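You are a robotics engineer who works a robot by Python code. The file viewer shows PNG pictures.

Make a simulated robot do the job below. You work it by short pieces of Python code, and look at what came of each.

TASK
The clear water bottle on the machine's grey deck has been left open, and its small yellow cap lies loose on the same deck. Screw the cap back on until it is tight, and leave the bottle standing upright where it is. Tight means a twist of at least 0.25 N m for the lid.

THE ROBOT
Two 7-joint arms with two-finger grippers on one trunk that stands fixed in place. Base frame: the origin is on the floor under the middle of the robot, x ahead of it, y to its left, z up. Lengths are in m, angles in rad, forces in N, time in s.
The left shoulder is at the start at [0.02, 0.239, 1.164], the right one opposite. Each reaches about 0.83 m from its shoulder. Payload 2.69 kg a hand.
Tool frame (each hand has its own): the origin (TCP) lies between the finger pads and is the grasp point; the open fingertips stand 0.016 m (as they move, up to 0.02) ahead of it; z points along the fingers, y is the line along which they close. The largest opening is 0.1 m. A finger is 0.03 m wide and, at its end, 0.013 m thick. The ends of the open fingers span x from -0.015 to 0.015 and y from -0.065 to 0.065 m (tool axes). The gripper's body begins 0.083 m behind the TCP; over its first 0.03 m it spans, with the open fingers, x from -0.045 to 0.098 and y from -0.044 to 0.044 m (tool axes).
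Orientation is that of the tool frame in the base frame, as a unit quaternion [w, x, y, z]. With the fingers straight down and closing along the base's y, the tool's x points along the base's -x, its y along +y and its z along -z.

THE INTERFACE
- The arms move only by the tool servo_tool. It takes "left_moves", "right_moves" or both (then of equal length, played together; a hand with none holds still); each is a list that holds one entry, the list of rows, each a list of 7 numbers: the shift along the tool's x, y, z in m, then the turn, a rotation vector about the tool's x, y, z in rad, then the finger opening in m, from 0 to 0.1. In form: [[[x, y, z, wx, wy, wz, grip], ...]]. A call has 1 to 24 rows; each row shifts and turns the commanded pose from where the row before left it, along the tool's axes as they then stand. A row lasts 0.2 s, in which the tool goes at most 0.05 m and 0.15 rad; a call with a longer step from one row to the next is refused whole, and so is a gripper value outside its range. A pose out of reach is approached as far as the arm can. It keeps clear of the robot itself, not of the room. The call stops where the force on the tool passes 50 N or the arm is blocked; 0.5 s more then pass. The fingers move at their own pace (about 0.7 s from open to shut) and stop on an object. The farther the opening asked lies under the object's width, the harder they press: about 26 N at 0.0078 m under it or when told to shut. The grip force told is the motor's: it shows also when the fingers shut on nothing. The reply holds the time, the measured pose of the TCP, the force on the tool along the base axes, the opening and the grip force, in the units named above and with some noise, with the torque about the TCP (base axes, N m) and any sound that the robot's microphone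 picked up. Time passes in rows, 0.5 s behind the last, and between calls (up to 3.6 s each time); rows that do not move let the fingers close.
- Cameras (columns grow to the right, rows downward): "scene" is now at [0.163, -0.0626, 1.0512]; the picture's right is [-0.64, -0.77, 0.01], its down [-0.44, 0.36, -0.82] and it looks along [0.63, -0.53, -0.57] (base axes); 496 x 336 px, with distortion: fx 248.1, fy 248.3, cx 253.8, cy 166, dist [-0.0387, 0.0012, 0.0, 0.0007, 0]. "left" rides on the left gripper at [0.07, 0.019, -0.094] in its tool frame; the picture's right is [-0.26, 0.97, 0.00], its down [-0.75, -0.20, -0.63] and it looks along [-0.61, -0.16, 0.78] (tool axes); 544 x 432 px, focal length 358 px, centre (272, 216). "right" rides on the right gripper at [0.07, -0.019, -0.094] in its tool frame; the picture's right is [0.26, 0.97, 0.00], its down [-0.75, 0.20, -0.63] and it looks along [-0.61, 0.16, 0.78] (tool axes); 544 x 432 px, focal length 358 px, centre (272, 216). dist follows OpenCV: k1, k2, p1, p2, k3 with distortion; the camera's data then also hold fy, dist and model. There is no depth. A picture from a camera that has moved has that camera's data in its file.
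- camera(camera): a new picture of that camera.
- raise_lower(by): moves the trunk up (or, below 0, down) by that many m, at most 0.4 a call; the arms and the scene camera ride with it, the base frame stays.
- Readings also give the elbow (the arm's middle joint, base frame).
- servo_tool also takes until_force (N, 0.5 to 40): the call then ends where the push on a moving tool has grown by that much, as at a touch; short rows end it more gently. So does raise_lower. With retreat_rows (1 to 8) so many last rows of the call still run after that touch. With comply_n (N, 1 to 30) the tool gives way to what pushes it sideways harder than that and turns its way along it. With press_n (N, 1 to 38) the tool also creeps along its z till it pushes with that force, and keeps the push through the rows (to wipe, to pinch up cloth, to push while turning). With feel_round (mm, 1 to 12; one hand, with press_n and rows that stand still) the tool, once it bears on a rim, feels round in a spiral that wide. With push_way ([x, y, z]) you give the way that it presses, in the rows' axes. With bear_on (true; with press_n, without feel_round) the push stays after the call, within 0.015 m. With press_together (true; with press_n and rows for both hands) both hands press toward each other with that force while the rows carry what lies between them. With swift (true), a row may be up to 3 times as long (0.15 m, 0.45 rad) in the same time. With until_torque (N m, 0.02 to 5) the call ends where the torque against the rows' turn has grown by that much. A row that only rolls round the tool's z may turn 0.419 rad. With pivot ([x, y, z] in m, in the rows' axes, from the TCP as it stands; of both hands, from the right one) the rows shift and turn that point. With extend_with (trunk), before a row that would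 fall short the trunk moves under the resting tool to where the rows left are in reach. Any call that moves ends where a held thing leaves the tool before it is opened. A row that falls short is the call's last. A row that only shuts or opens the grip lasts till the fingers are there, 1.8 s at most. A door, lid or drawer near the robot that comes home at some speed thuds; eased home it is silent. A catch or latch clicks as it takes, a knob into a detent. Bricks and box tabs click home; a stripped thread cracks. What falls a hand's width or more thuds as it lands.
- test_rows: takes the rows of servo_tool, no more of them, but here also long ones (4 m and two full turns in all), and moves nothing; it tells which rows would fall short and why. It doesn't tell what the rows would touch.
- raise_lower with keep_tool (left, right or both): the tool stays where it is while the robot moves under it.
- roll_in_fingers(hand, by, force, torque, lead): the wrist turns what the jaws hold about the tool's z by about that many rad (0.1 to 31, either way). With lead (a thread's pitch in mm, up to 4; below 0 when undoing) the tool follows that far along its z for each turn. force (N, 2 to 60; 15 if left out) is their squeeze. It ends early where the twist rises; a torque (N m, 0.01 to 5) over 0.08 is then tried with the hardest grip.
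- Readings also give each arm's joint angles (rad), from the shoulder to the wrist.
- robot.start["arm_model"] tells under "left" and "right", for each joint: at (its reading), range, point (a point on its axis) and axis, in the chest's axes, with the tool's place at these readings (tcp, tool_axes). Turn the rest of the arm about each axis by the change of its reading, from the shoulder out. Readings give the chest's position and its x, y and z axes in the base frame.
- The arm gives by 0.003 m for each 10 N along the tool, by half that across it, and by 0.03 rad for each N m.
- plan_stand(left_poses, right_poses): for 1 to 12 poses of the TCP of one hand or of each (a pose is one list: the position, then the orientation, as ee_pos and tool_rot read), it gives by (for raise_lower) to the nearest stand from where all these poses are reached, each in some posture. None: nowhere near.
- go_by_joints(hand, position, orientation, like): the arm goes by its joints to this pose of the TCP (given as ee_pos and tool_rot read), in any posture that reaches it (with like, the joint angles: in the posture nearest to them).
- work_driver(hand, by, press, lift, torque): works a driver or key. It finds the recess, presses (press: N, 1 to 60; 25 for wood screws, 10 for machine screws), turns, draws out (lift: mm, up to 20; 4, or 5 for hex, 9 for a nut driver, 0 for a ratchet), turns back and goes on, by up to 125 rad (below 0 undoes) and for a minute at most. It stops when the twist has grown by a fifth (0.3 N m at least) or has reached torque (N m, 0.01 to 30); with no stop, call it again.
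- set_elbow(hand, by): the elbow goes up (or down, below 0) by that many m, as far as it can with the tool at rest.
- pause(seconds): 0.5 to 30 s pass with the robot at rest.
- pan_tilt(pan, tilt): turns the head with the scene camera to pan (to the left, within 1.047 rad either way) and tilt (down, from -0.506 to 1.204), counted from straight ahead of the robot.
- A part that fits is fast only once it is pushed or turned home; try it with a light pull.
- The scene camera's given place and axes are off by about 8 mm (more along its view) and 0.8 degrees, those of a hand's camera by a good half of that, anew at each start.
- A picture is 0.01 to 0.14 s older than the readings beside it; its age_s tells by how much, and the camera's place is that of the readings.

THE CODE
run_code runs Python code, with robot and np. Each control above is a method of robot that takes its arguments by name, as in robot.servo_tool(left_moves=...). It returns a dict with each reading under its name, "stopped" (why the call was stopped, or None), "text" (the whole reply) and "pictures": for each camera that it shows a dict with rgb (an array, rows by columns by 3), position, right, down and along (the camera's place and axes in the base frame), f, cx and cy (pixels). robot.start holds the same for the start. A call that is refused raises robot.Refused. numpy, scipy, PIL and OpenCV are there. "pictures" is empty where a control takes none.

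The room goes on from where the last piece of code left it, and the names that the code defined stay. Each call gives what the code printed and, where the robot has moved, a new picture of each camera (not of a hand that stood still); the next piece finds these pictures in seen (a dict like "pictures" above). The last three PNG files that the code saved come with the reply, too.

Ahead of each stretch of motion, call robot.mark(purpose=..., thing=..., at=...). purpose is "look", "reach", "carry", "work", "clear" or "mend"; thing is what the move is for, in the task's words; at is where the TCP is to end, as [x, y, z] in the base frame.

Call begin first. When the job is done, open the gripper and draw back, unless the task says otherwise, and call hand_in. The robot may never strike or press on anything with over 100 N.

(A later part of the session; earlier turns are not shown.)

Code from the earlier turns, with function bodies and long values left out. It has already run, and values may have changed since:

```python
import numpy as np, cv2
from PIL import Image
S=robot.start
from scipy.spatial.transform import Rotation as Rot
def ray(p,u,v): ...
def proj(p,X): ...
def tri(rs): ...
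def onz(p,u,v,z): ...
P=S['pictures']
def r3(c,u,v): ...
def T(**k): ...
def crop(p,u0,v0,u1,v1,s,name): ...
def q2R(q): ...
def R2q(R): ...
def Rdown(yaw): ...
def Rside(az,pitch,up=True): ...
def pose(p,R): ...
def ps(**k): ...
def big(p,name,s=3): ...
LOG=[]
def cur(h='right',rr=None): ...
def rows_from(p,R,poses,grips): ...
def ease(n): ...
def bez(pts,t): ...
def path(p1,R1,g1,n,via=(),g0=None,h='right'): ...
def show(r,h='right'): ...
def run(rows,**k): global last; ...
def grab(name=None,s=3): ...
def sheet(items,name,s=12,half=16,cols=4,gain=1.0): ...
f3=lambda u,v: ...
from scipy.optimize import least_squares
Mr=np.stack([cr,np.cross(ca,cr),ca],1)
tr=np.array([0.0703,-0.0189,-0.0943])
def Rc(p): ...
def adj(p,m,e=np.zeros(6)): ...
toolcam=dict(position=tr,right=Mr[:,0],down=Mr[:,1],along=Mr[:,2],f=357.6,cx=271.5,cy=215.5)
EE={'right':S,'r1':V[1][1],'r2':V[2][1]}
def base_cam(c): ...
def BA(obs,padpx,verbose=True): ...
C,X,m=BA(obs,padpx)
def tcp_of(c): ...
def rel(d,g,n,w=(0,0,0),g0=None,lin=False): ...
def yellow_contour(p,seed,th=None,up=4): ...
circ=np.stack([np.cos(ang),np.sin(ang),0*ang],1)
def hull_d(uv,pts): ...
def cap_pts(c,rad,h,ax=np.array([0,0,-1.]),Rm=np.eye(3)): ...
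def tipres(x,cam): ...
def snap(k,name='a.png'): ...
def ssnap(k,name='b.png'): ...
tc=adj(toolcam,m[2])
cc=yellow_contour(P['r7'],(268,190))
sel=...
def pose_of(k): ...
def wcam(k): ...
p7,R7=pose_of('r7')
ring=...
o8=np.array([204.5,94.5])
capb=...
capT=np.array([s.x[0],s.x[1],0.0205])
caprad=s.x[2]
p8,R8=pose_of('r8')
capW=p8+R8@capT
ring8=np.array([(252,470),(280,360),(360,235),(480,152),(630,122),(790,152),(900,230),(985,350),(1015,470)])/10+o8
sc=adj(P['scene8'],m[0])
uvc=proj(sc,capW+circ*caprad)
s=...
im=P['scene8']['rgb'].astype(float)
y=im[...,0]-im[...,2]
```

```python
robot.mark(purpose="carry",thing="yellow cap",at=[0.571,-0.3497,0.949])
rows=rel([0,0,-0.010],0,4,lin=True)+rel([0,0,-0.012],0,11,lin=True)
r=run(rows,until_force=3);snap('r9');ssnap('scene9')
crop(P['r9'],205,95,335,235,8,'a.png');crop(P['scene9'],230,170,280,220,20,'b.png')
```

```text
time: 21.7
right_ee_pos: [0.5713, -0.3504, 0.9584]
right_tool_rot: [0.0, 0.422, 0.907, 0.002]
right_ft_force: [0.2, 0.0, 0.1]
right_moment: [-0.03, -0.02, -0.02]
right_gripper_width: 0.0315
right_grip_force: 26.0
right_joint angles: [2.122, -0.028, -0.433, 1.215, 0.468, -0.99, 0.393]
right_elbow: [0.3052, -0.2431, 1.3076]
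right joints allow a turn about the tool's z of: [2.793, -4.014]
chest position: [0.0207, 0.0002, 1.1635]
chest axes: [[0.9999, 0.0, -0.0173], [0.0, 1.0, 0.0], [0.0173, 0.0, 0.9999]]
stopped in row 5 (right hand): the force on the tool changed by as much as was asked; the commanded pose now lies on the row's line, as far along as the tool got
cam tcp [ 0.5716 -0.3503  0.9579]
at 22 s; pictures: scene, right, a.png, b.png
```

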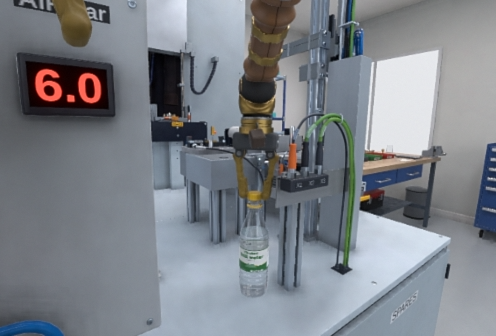

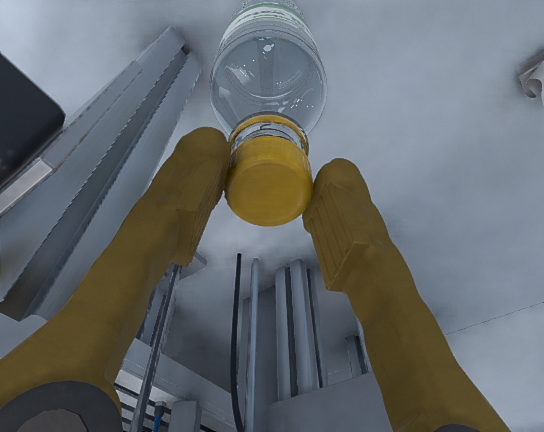

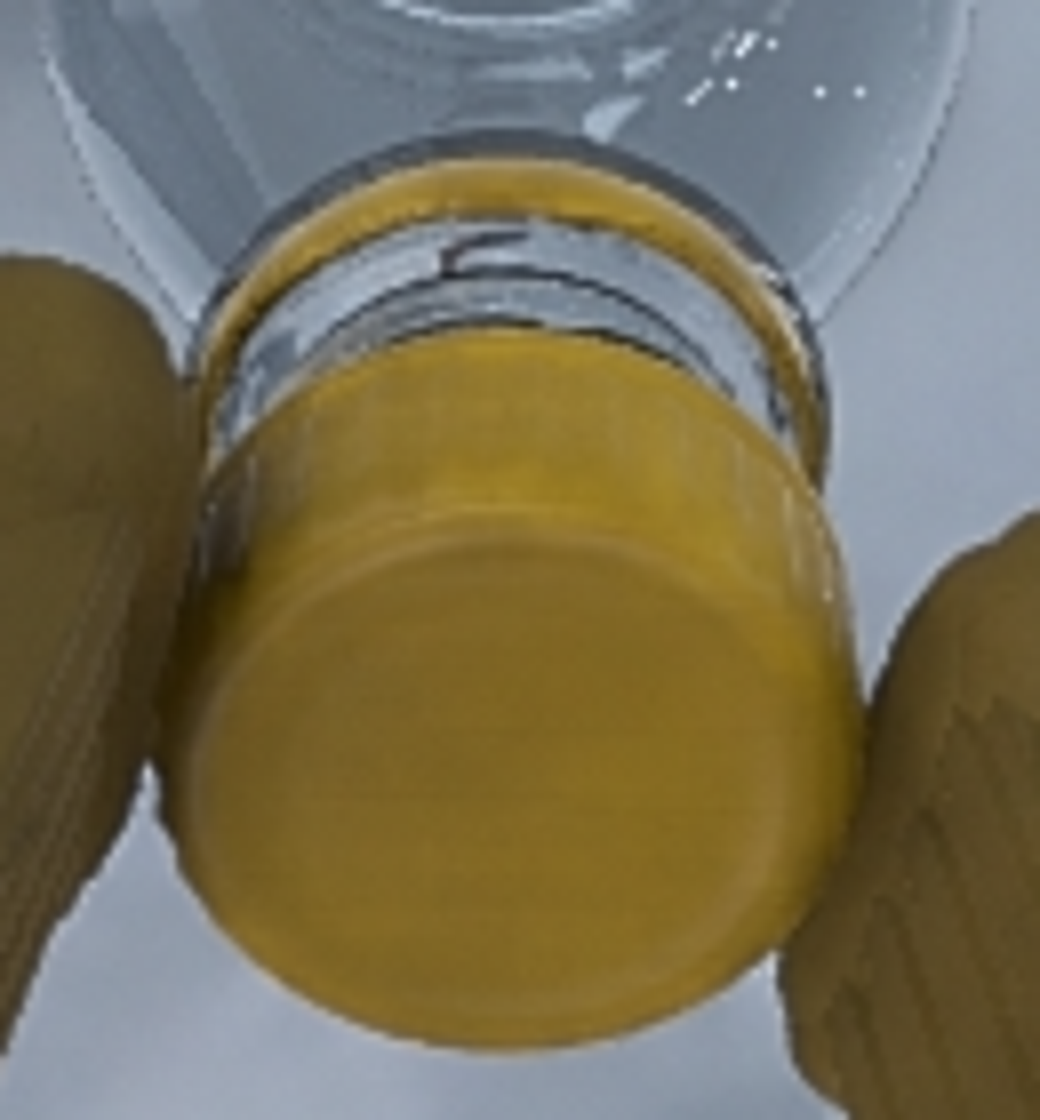

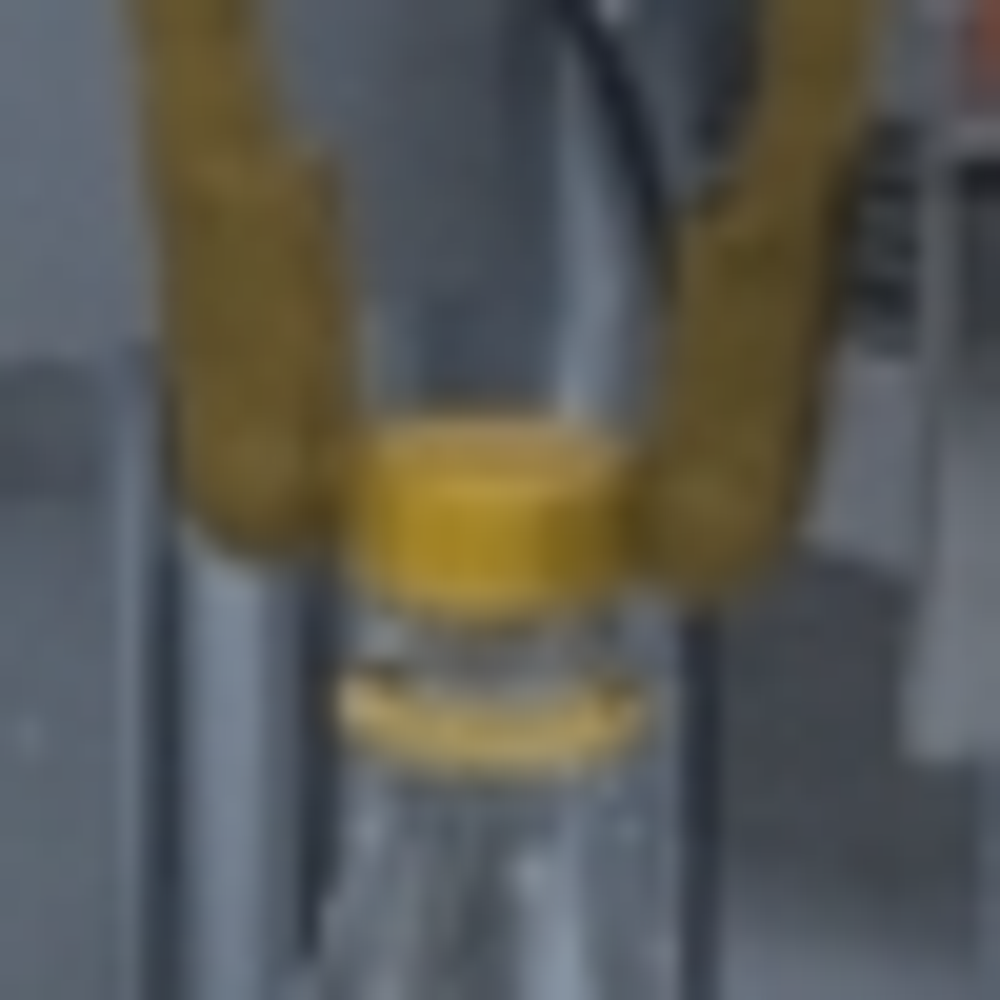

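```python
o7=np.array([214.5,74.5])
def fitc(k,pts,z):
    s=least_squares(lambda x:hull_d(proj(wcam(k),np.array([x[0],x[1],z])+circ*x[2]),pts),[0.572,-0.348,0.015],x_scale=0.001);return s.x,np.std(s.fun)
def fitz(k,pts,xy):
    s=least_squares(lambda x:hull_d(proj(wcam(k),np.array([*xy,x[0]])+circ*x[1]),pts),[0.93,0.013],x_scale=0.001);return s.x,np.std(s.fun)
c7,_=fitc('r7',ring,0.921);print(c7)
for nm,pts in dict(inner=[(340,690),(385,590),(470,520),(560,483),(660,470),(780,490),(870,540),(940,605),(980,690)],outer=[(305,660),(350,570),(450,480),(550,435),(660,422),(780,440),(880,495),(970,580),(1020,680),(315,860),(1015,850)],ringtop=[(272,600),(300,460),(370,360),(500,275),(660,245),(820,275),(950,360),(1020,465),(1055,600)],flange=[(222,560),(240,420),(330,285),(470,185),(660,145),(860,188),(1000,300),(1080,430),(1108,570)]).items():
    print(nm,fitz('r7',np.array(pts)/13+o7,c7[:2]))
ring9=np.array([(200,400),(235,310),(300,235),(400,176),(505,157),(620,178),(715,235),(790,325),(823,420)])/8+o8
p9,R9=pose_of('r9');capW=p9+R9@capT;print(capW)
for z in (0.919,0.921,0.923):
    c,e=fitc('r9',ring9,z);print(z,c,e,c[:2]-capW[:2])
def avg(cam,n=8):
    ps=[robot.camera(camera=cam)['pictures'][cam] for i in range(n)];p=dict(ps[0]);p['rgb']=np.mean([q['rgb'] for q in ps],0).round().astype(np.uint8);return p
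P['l9']=avg('left');crop(P['l9'],25,245,105,325,14,'a.png')
P['scene9']=avg('scene');im=P['scene9']['rgb'].astype(float);y=im[...,0]-im[...,2];print(np.c_[np.arange(187,213),y[187:213,253:257].mean(1),im[187:213,253:257].mean((1,2))])
crop(P['r9'],220,105,320,175,15,'b.png')
```

```text
[ 0.5737 -0.3513  0.0164]
inner (array([0.9363, 0.0119]), np.float64(0.22280093378156807))
outer (array([0.9351, 0.0131]), np.float64(0.2468121559119622))
ringtop (array([0.9231, 0.0148]), np.float64(0.1587087025728985))
flange (array([0.9194, 0.0169]), np.float64(0.182759233817637))
[ 0.5733 -0.3516  0.9377]
0.919 [ 0.5741 -0.3522  0.0164] 0.3258018778552303 [ 0.0008 -0.0007]
0.921 [ 0.5732 -0.3516  0.0161] 0.3258018778578967 [-0.0001 -0.    ]
0.923 [ 0.5723 -0.351   0.0159] 0.32580187785146497 [-0.001   0.0006]
[[187.     -20.      77.    ]
 [188.     -16.5     76.8333]
 [189.      -4.75    75.    ]
 [190.      22.25    88.    ]
 [191.      55.25   120.5   ]
 [192.      79.75   119.5   ]
 [193.      95.75   117.5833]
 [194.     108.5    128.0833]
 [195.     116.25   115.5833]
 [196.     118.75   108.0833]
 [197.     118.25   106.5833]
 [198.     113.5    108.25  ]
 [199.      96.25   115.8333]
 [200.      62.75   104.1667]
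 [201.      28.      87.25  ]
 [202.       5.5     93.6667]
 [203.      -1.      97.1667]
 [204.       8.25   114.25  ]
 [205.      35.     125.    ]
 [206.      63.5    128.75  ]
 [207.      60.25   134.8333]
 [208.      27.75   112.75  ]
 [209.      -1.75    93.6667]
 [210.     -14.75    96.6667]
 [211.     -17.5     92.    ]
 [212.     -17.      97.0833]]
at 22 s; pictures: a.png, b.png
```

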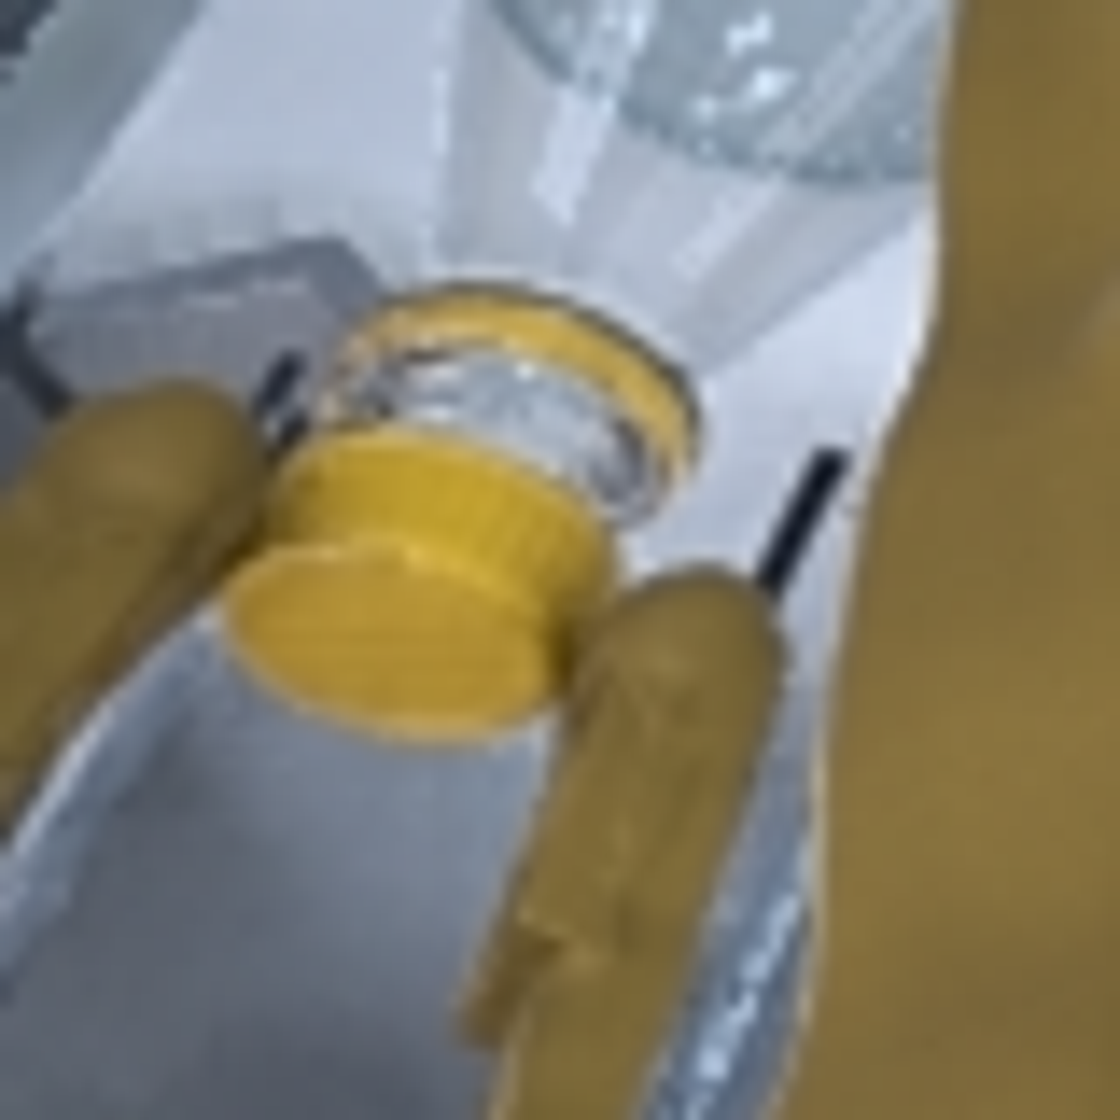

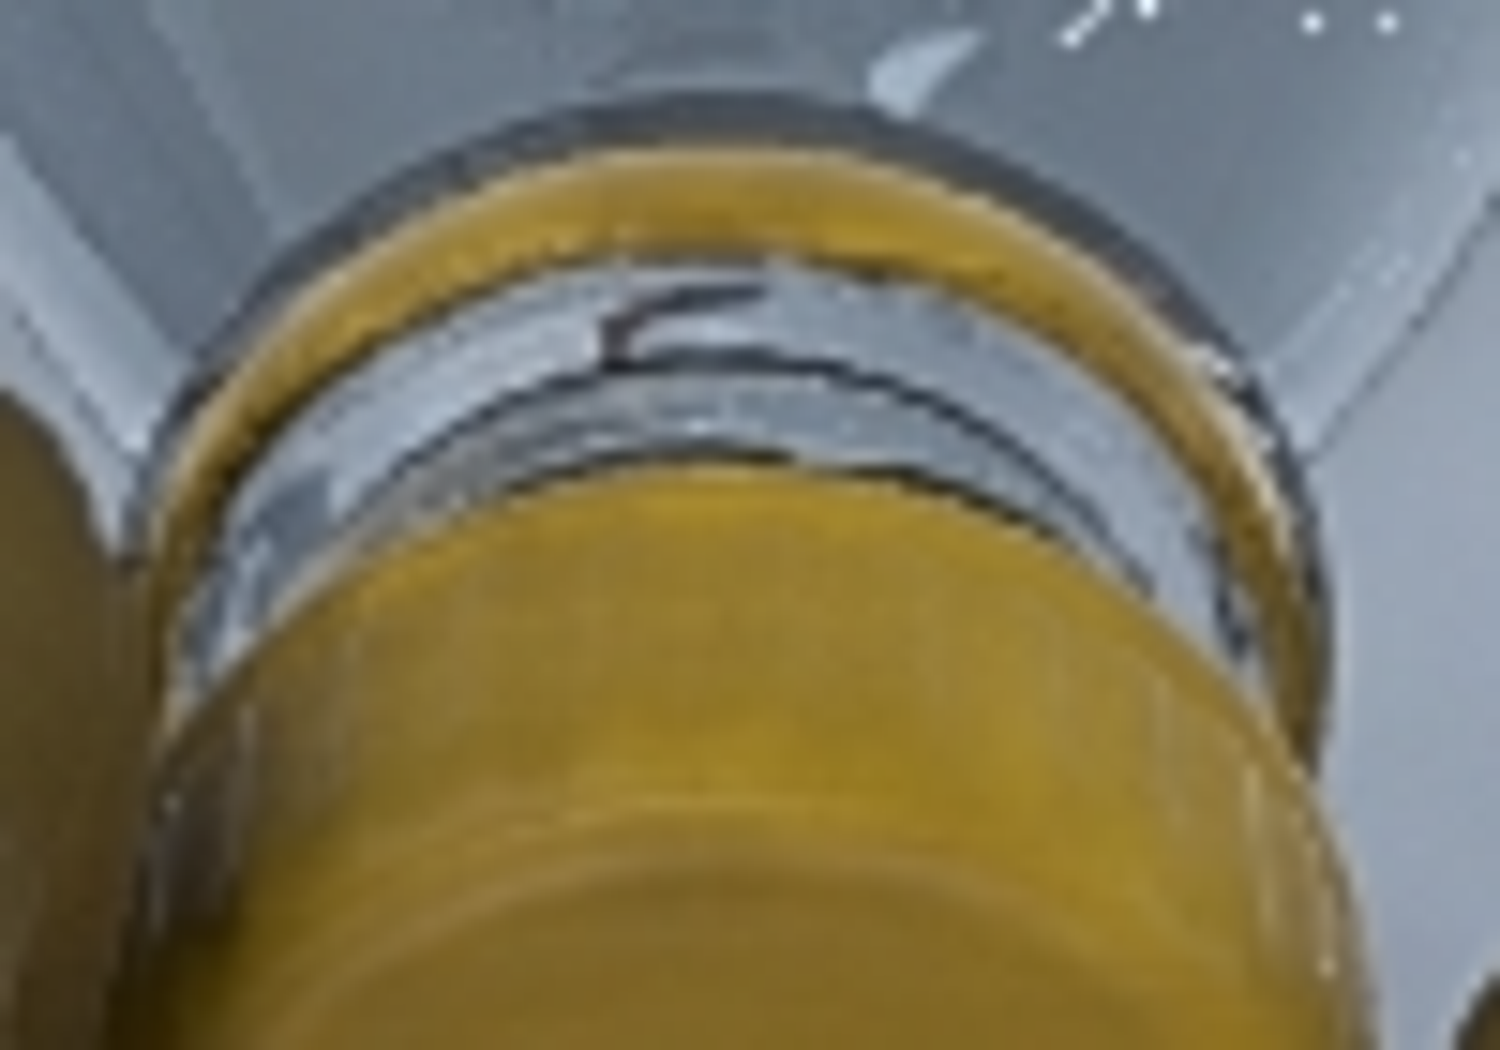

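```python
rows=rel([-0.0008,0.0005,0.0002],0,1)+rel([0,0,-0.0112],0,14,lin=True)
r=run(rows,until_force=5);snap('r10');ssnap('scene10')
crop(P['r10'],205,95,335,235,8,'a.png');crop(P['scene10'],230,170,280,220,20,'b.png')
P['l10']=avg('left',3);crop(P['l10'],25,245,105,325,14,'c.png')
```

```text
time: 25.1
right_ee_pos: [0.5722, -0.3492, 0.9516]
right_tool_rot: [0.0, 0.422, 0.907, 0.002]
right_ft_force: [0.5, -0.5, 0.3]
right_moment: [0.01, 0.03, 0.01]
right_gripper_width: 0.0315
right_grip_force: 26.3
right_joint angles: [2.114, -0.028, -0.428, 1.218, 0.469, -0.977, 0.393]
right_elbow: [0.3099, -0.2415, 1.3058]
right joints allow a turn about the tool's z of: [2.793, -4.014]
chest position: [0.0207, 0.0002, 1.1635]
chest axes: [[0.9999, 0.0, -0.0173], [0.0, 1.0, 0.0], [0.0173, 0.0, 0.9999]]
stopped in row 14 (right hand): the force on the tool changed by as much as was asked; the commanded pose now lies on the row's line, as far along as the tool got
cam tcp [ 0.5721 -0.3497  0.9531]
at 25 s; pictures: scene, right, a.png, b.png, c.png
```

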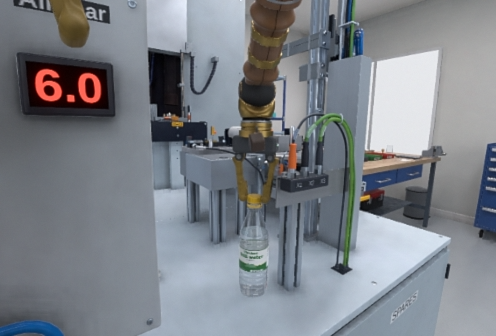

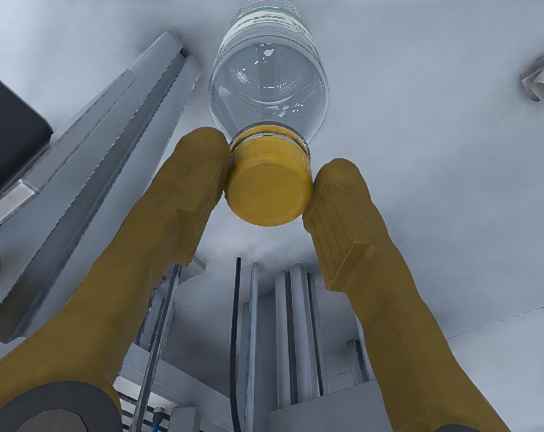

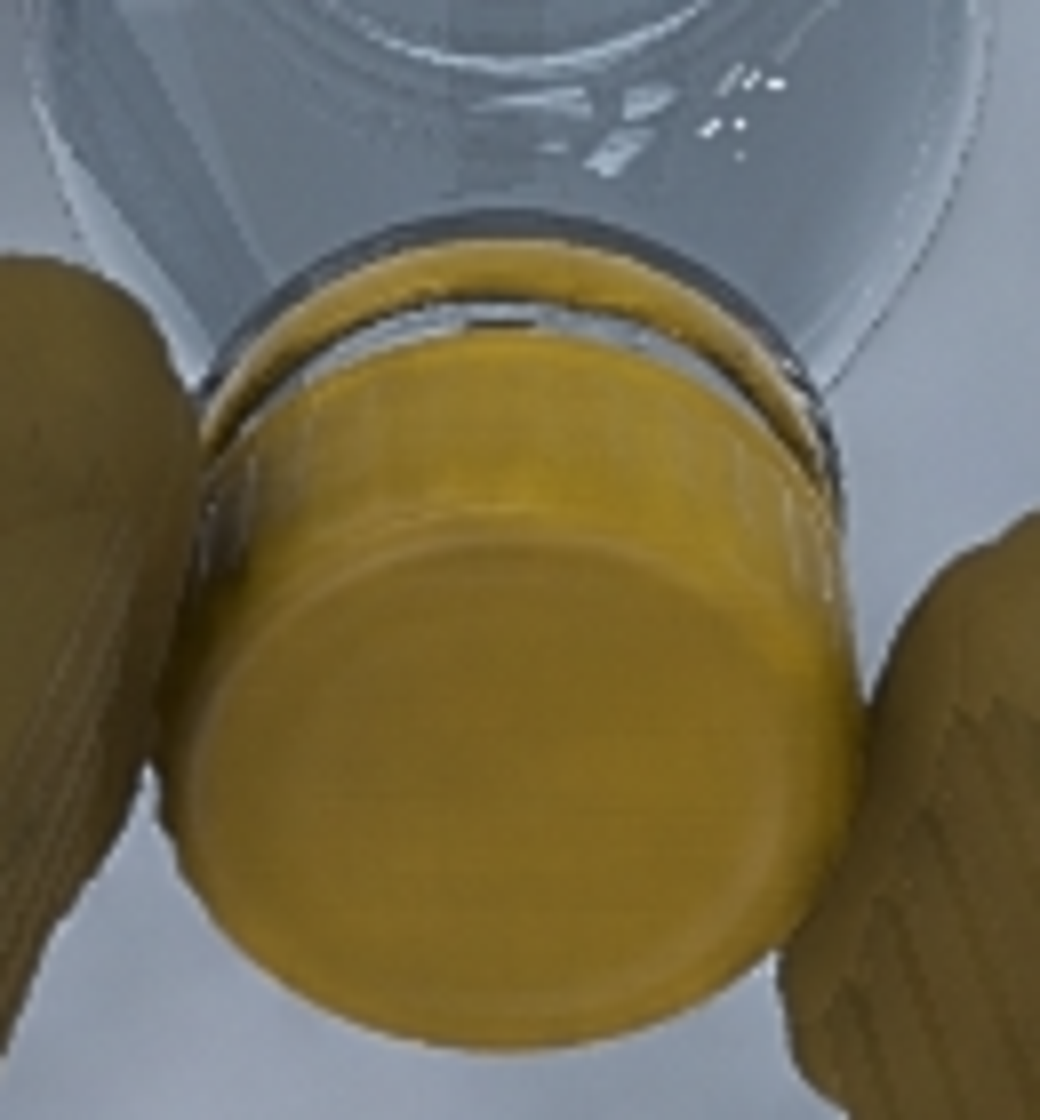

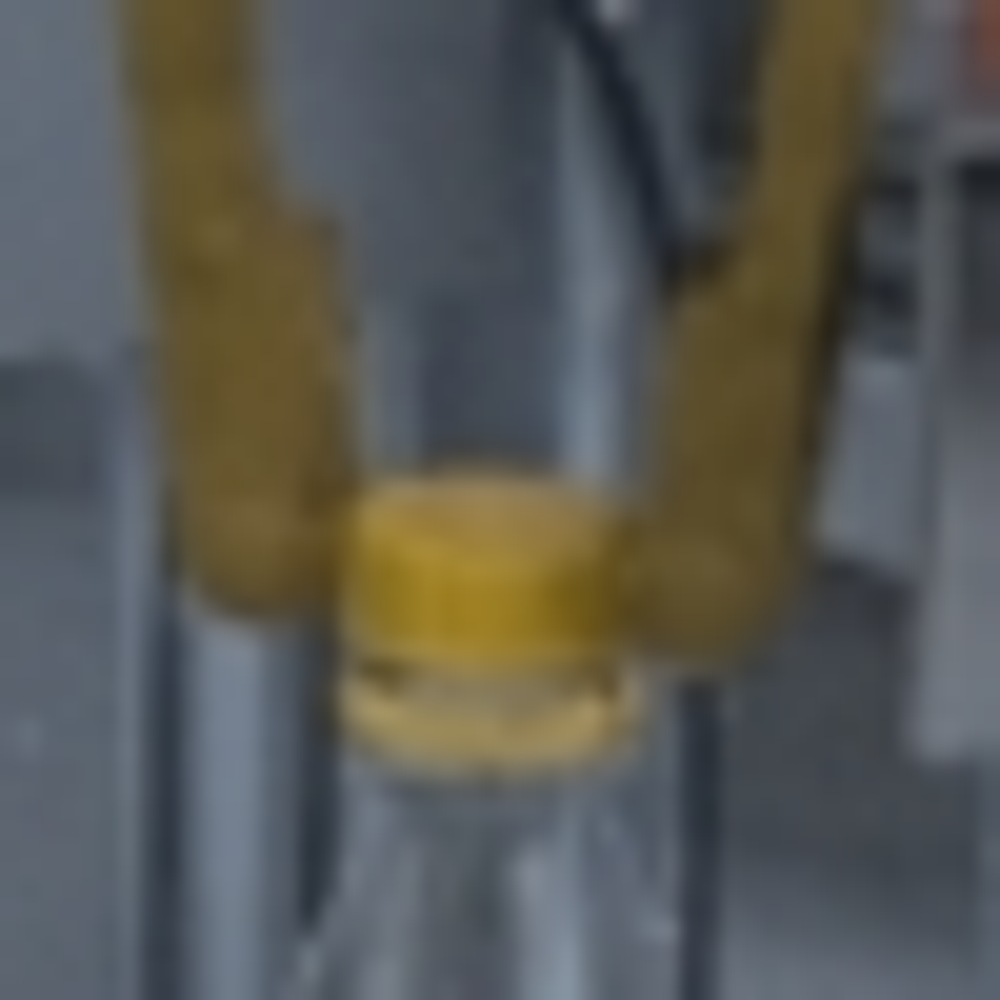

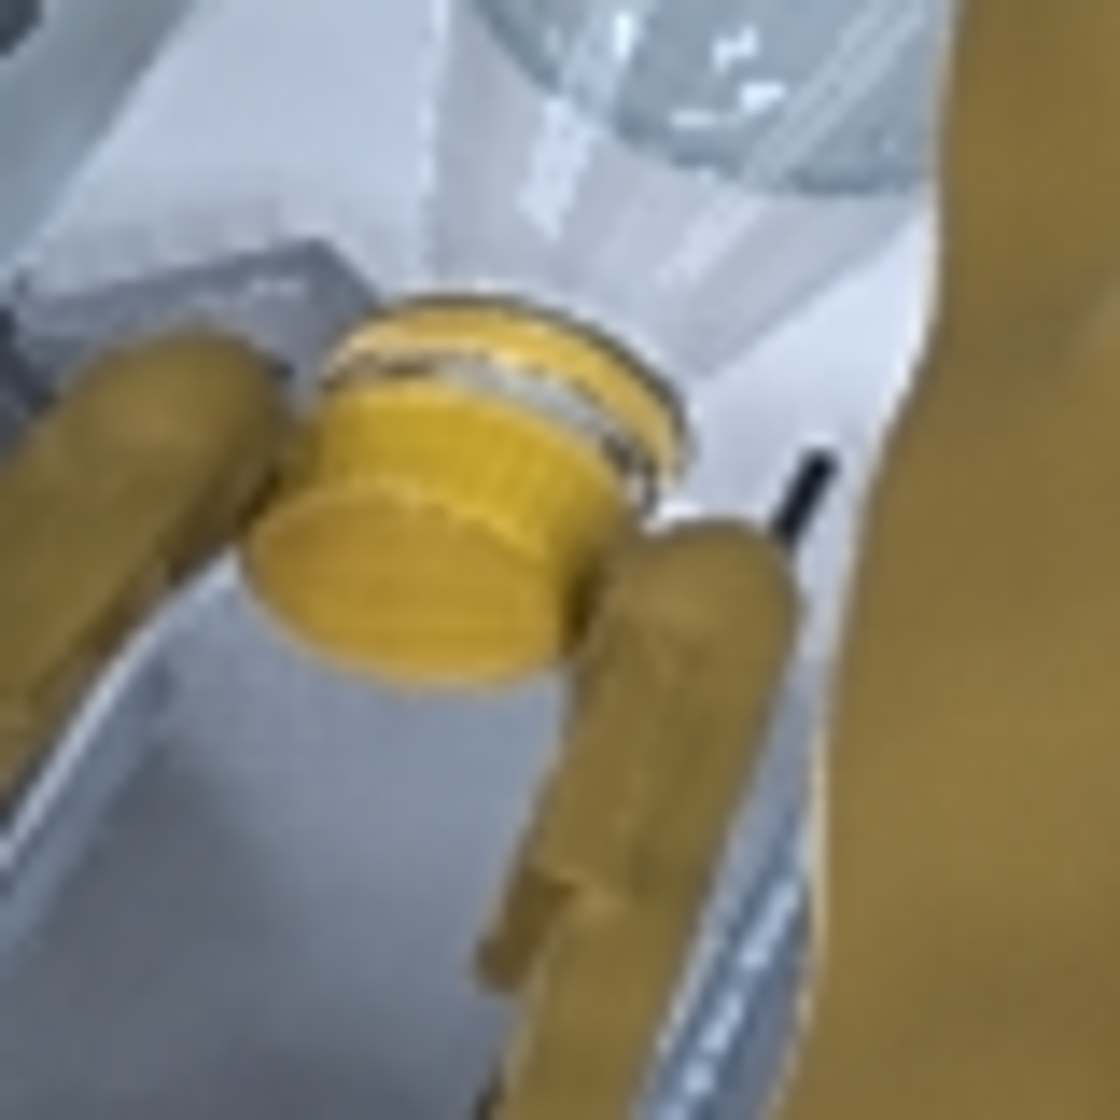

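```python
def rw(k,u,v): return ray(wcam(k),*f3(u,v))
Xc,e=tri([rw('r6',263,640),rw('r7',338,323)]);print('plate inner top corner',Xc,e,np.linalg.norm(Xc[:2]-c7[:2]))
Xc,e=tri([rw('r6',250,620),rw('r7',312,296)]);print('plate outer top corner',Xc,e,np.linalg.norm(Xc[:2]-c7[:2]))
Xc,e=tri([rw('r6',152,876),rw('r7',245,708)]);print('post top',Xc,e,np.linalg.norm(Xc[:2]-c7[:2]))
Xc,e=tri([rw('r6',625,1155),rw('r7',797,1120)]);print('table',Xc,e,np.linalg.norm(Xc[:2]-c7[:2]))
turn=[[0,0,0,0,0,a,0] for a in (0.15,0.3,0.3,0.3,0.3,0.3,0.3,0.3,0.2,0.1)]
print(sum(t[5] for t in turn),robot.test_rows(right_moves=[turn])['text'])
```

```text
plate inner top corner [ 0.5203 -0.3629  0.9948] [0.0003, 0.0003] 0.05457964157358769
plate outer top corner [ 0.5176 -0.3629  0.9941] [0.0, 0.0] 0.05723665623395752
post top [ 0.5449 -0.4096  0.9939] [0.0001, 0.0001] 0.06500374000917875
table [ 0.7965 -0.5121  0.9066] [0.0001, 0.0001] 0.27475454759967344
2.55 every row is in reach
at 25 s; pictures: scene
```

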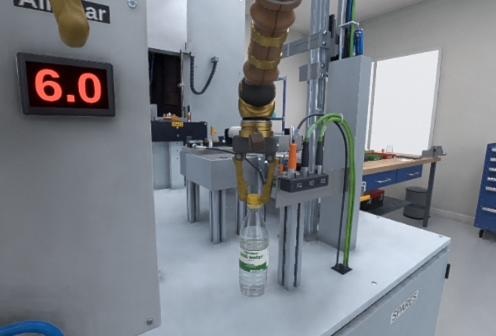

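```python
robot.mark(purpose="work",thing="yellow cap",at=[0.5715,-0.3495,0.950])
r=run([[0]*7]+turn,press_n=8,until_torque=0.25);snap('r11');ssnap('scene11')
def views(k):
    P['l'+k]=avg('left',3);P['scene'+k]=avg('scene',4)
    crop(P['r'+k],205,95,335,235,7,'a.png')
    Image.fromarray(np.hstack([P[c]['rgb'][185:300,232:278] for c in ('scene9','scene'+k)])).resize((92*9,115*9),Image.BICUBIC).save('b.png')
    crop(P['l'+k],25,170,135,320,8,'c.png')
views('11')
```

```text
time: 27.9
right_ee_pos: [0.5713, -0.3499, 0.9506]
right_tool_rot: [0.001, 0.99, -0.139, 0.004]
right_ft_force: [0.4, -1.2, 6.3]
right_moment: [-0.09, 0.09, 0.02]
right_gripper_width: 0.0315
right_grip_force: 25.4
right_joint angles: [1.977, -0.218, -0.796, 1.222, 0.92, -1.126, 2.721]
right_elbow: [0.3195, -0.1864, 1.2712]
right joints allow a turn about the tool's z of: [0.175, -6.283]
chest position: [0.0204, 0.0003, 1.1635]
chest axes: [[0.9999, 0.0, -0.0169], [0.0, 1.0, -0.0001], [0.0169, 0.0001, 0.9999]]
cam tcp [ 0.571  -0.3502  0.9498]
at 28 s; pictures: scene, right, a.png, b.png, c.png
```

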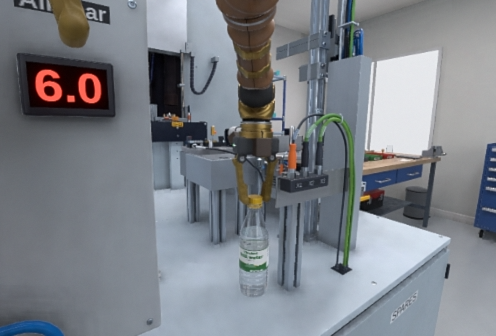

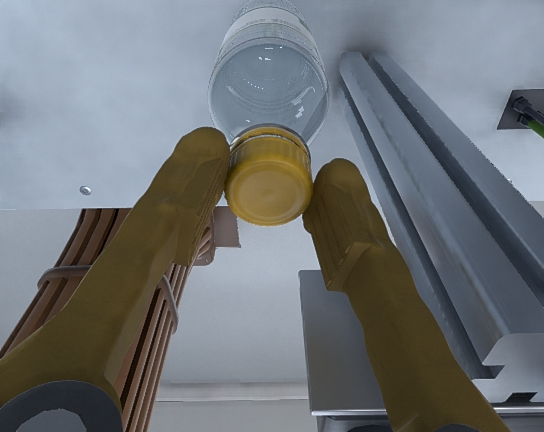

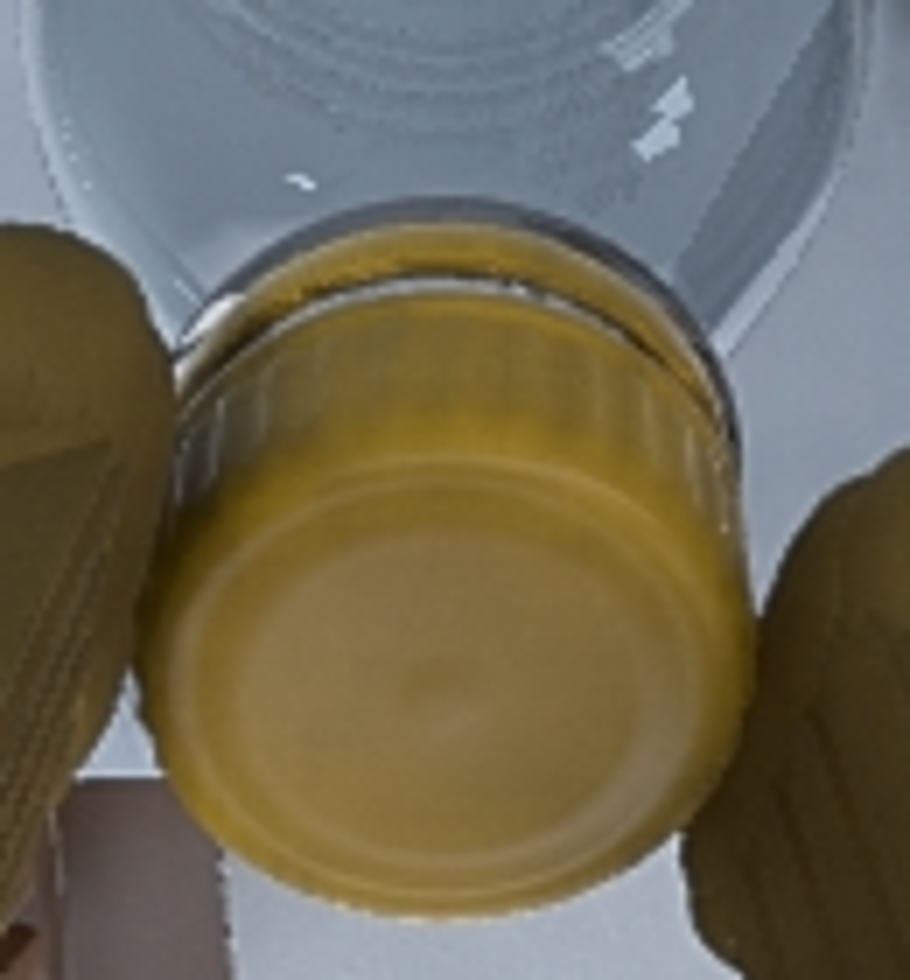

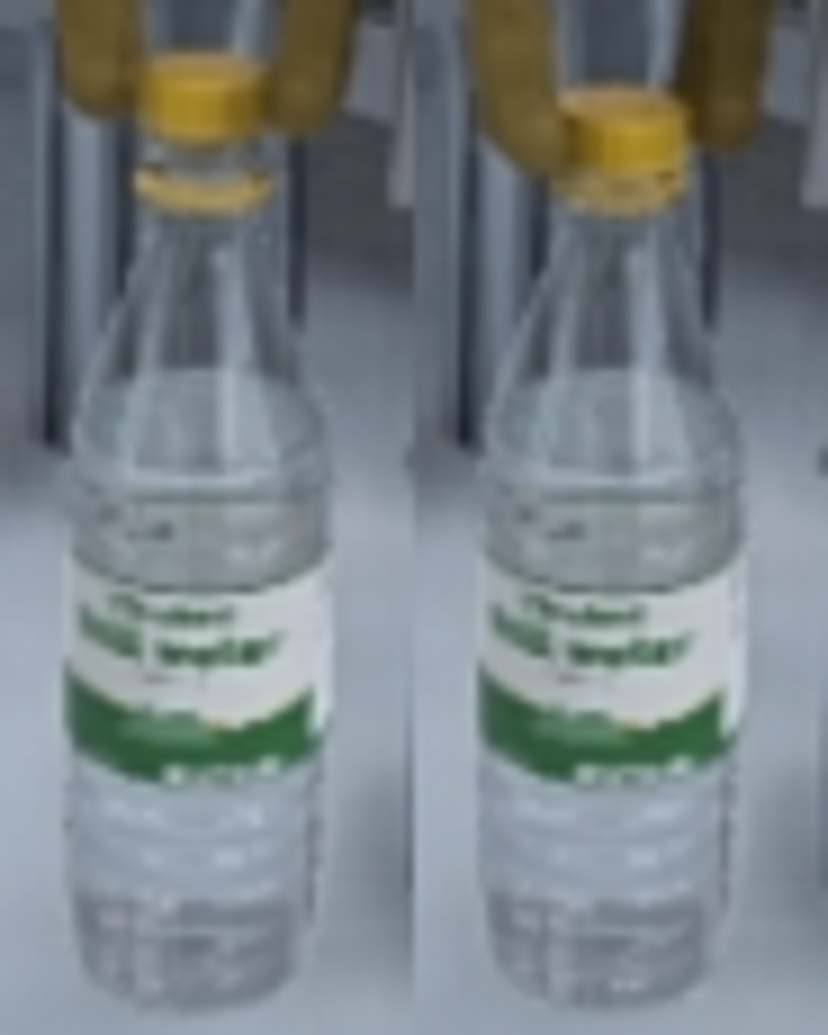

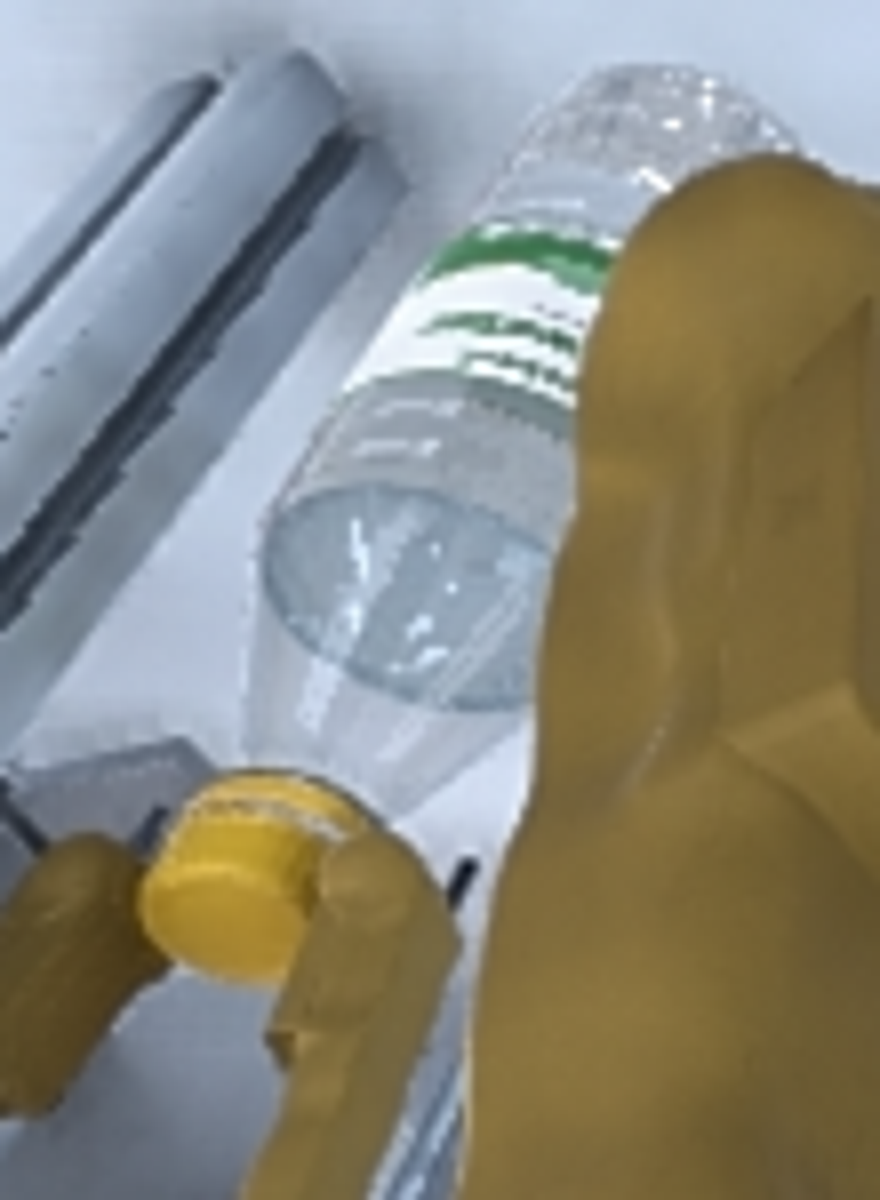

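```python
back=[[0,0,-0.0015,0,0,0,0],[0,0,0,0,0,0,0.042]]+[[0,0,0,0,0,-a,0.042] for a in (0.2,0.4,0.4,0.4,0.4,0.4,0.25,0.1)]
r=run(back);snap('r12');views('12')
```

```text
time: 30.7
right_ee_pos: [0.5721, -0.3508, 0.9469]
right_tool_rot: [0.0, 0.423, 0.906, -0.001]
right_ft_force: [0.6, 1.1, 0.4]
right_moment: [0.02, 0.01, 0.0]
right_gripper_width: 0.0417
right_grip_force: 0.0
right_joint angles: [2.117, 0.007, -0.372, 1.211, 0.386, -0.956, 0.443]
right_elbow: [0.3083, -0.2529, 1.307]
right joints allow a turn about the tool's z of: [2.793, -4.014]
chest position: [0.0208, 0.0001, 1.1637]
chest axes: [[0.9998, 0.0, -0.0174], [0.0, 1.0, 0.0001], [0.0174, -0.0001, 0.9998]]
cam tcp [ 0.5725 -0.35    0.948 ]
at 31 s; pictures: scene, right, a.png, b.png, c.png
```

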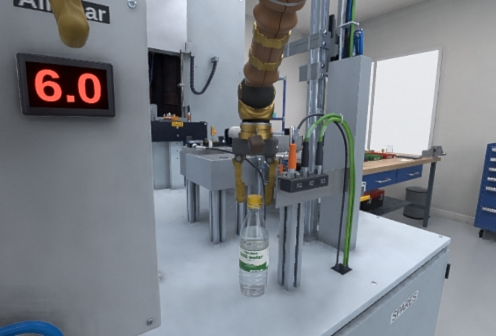

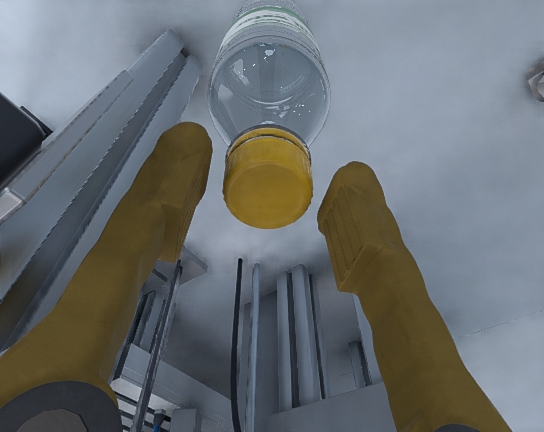

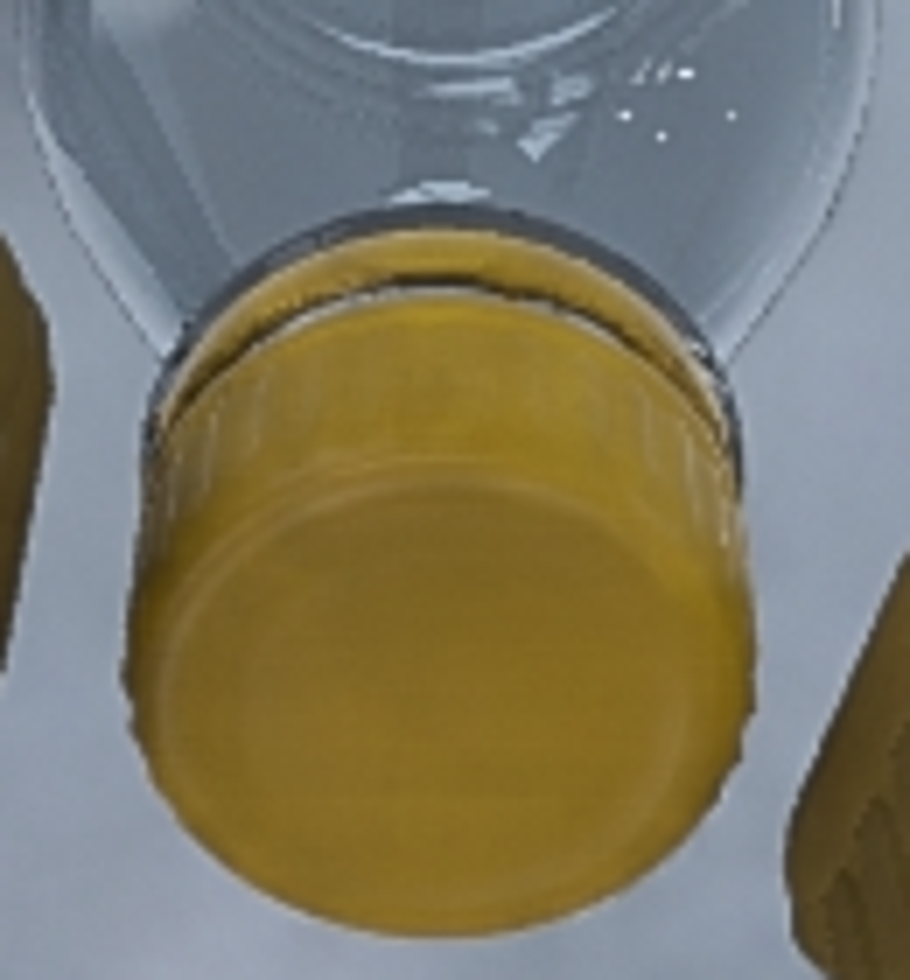

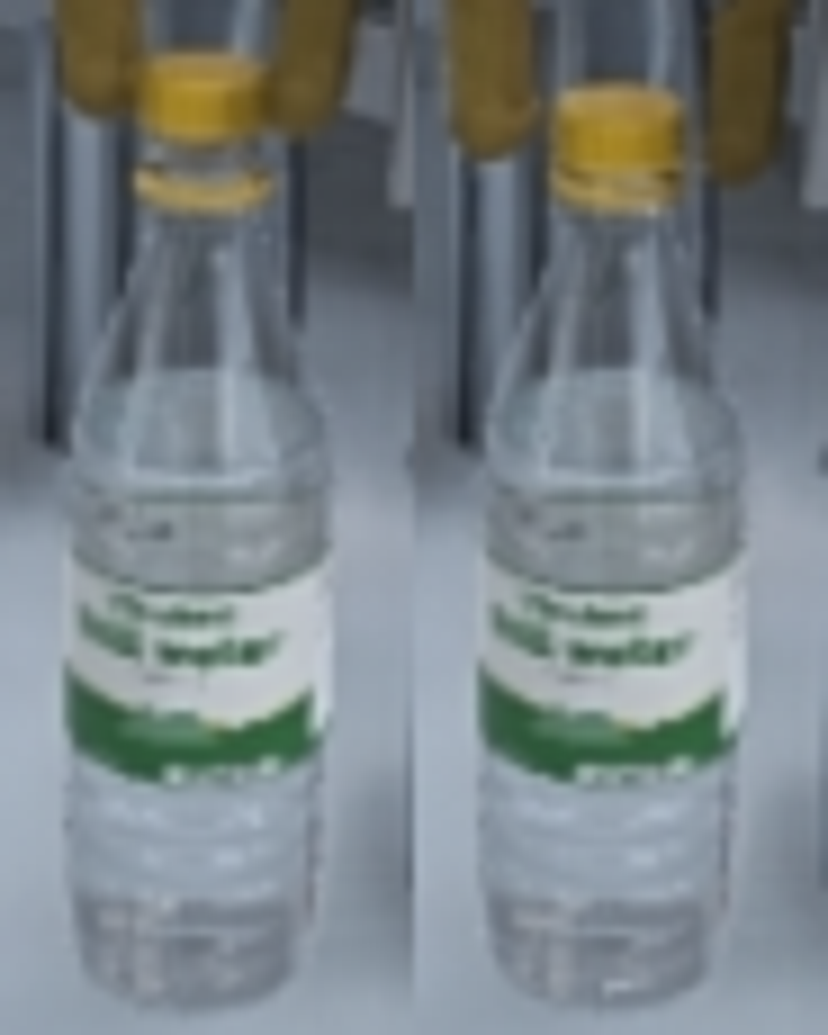

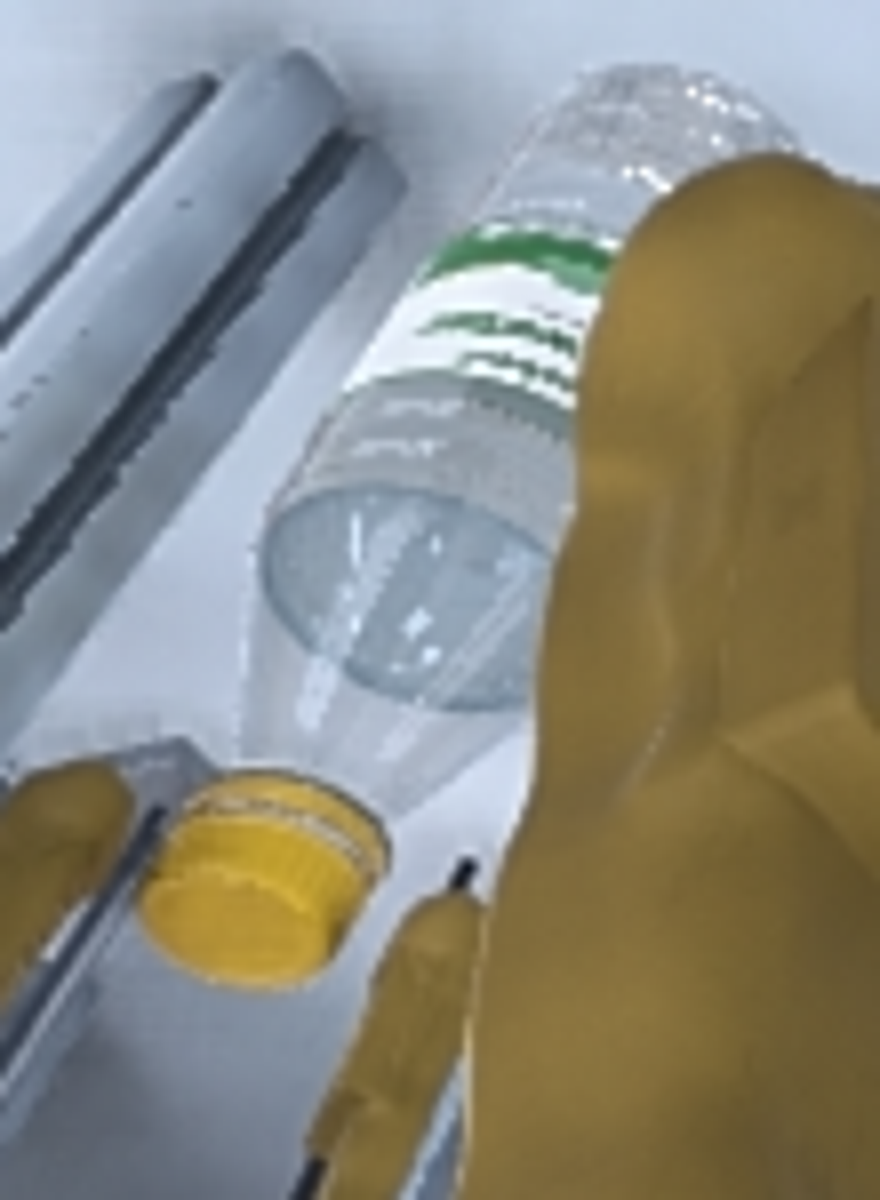

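```python
def capfit(k,free=True):
    cc=yellow_contour(P[k],(268,190));sel=cc[cc[:,1]>172][::4]
    s=least_squares(lambda x:hull_d(proj(tc,cap_pts(x,0.0156,0.0135)),sel),[0,0,0.02],x_scale=0.001,loss='soft_l1');return s.x,np.std(s.fun)
print(capfit('r4'),capfit('r12'),capT)
AM=S['arm_model']['right']
def fk(q):
    p=np.array(AM['tcp']);R=np.array(AM['tool_axes']).T
    for i in range(6,-1,-1):
        Q=Rot.from_rotvec(np.array(AM['axis'][i])/np.linalg.norm(AM['axis'][i])*(q[i]-AM['at'][i])).as_matrix();o=np.array(AM['point'][i]);p=o+Q@(p-o);R=Q@R
    return p,R
A_=np.array([fk(l['right_joint angles'])[0] for l in [S]+LOG]);B_=np.array([l['right_ee_pos'] for l in [S]+LOG])
Q,_=Rot.align_vectors(B_-B_.mean(0),A_-A_.mean(0));off=B_.mean(0)-Q.apply(A_.mean(0));print(Q.as_rotvec(),off)
def FK(l): 
    p,R=fk(l['right_joint angles']);return Q.apply(p)+off,Q.as_matrix()@R
for l in LOG: print(FK(l)[0],l['right_ee_pos'],FK(l)[1][:,2],q2R(l['right_tool_rot'])[:,2])
```

```text
(array([-0.002 , -0.0008,  0.0203]), np.float64(0.370930860476718)) (array([-0.0025,  0.0004,  0.0194]), np.float64(0.47017068331003903)) [-0.0022  0.0006  0.0205]
[-0.0001  0.0369 -0.0011] [0.0413 0.0007 1.1639]
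[ 0.4019 -0.2254  0.8906] [0.4011, -0.2246, 0.89] [ 0.0015  0.0006 -1.    ] [ 0.004 -0.002 -1.   ]
[ 0.4496 -0.1833  0.7818] [0.4505, -0.1837, 0.7824] [-0.0063  0.0022 -1.    ] [-0.004  0.002 -1.   ]
[ 0.4491 -0.1796  0.7556] [0.4485, -0.179, 0.7557] [-0.0047  0.0022 -1.    ] [-0.004  0.002 -1.   ]
[ 0.4499 -0.1791  0.7449] [0.4501, -0.1787, 0.7441] [-0.008   0.0014 -1.    ] [-0.006  0.002 -1.   ]
[ 0.4494 -0.1795  0.7449] [0.4495, -0.1806, 0.7449] [-0.0106  0.0012 -1.    ] [-0.01   -0.002  -0.9999]
[ 0.5429 -0.3054  0.9954] [0.5446, -0.3054, 0.9961] [ 0.0052  0.0005 -1.    ] [ 0.0089  0.0009 -1.    ]
[ 0.5715 -0.3485  0.9924] [0.5713, -0.3481, 0.9919] [-0.0093  0.0008 -1.    ] [-0.0073  0.0034 -1.    ]
[ 0.5718 -0.3494  0.9654] [0.5706, -0.3497, 0.9653] [-0.0012  0.0056 -1.    ] [ 0.0017  0.0036 -1.    ]
[ 0.5718 -0.3504  0.9577] [0.5713, -0.3504, 0.9584] [-0.002   0.0031 -1.    ] [ 0.0017  0.0036 -1.    ]
[ 0.5717 -0.3494  0.9522] [0.5722, -0.3492, 0.9516] [-0.0009  0.0027 -1.    ] [ 0.0017  0.0036 -1.    ]
[ 0.5716 -0.3498  0.9493] [0.5713, -0.3499, 0.9506] [ 0.0016 -0.0014 -1.    ] [ 0.0076 -0.0031 -1.    ]
[ 0.5722 -0.3508  0.9478] [0.5721, -0.3508, 0.9469] [-0.0032 -0.0032 -1.    ] [-0.0008 -0.0018 -1.    ]
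at 31 s; pictures: none, as the robot has not moved
```

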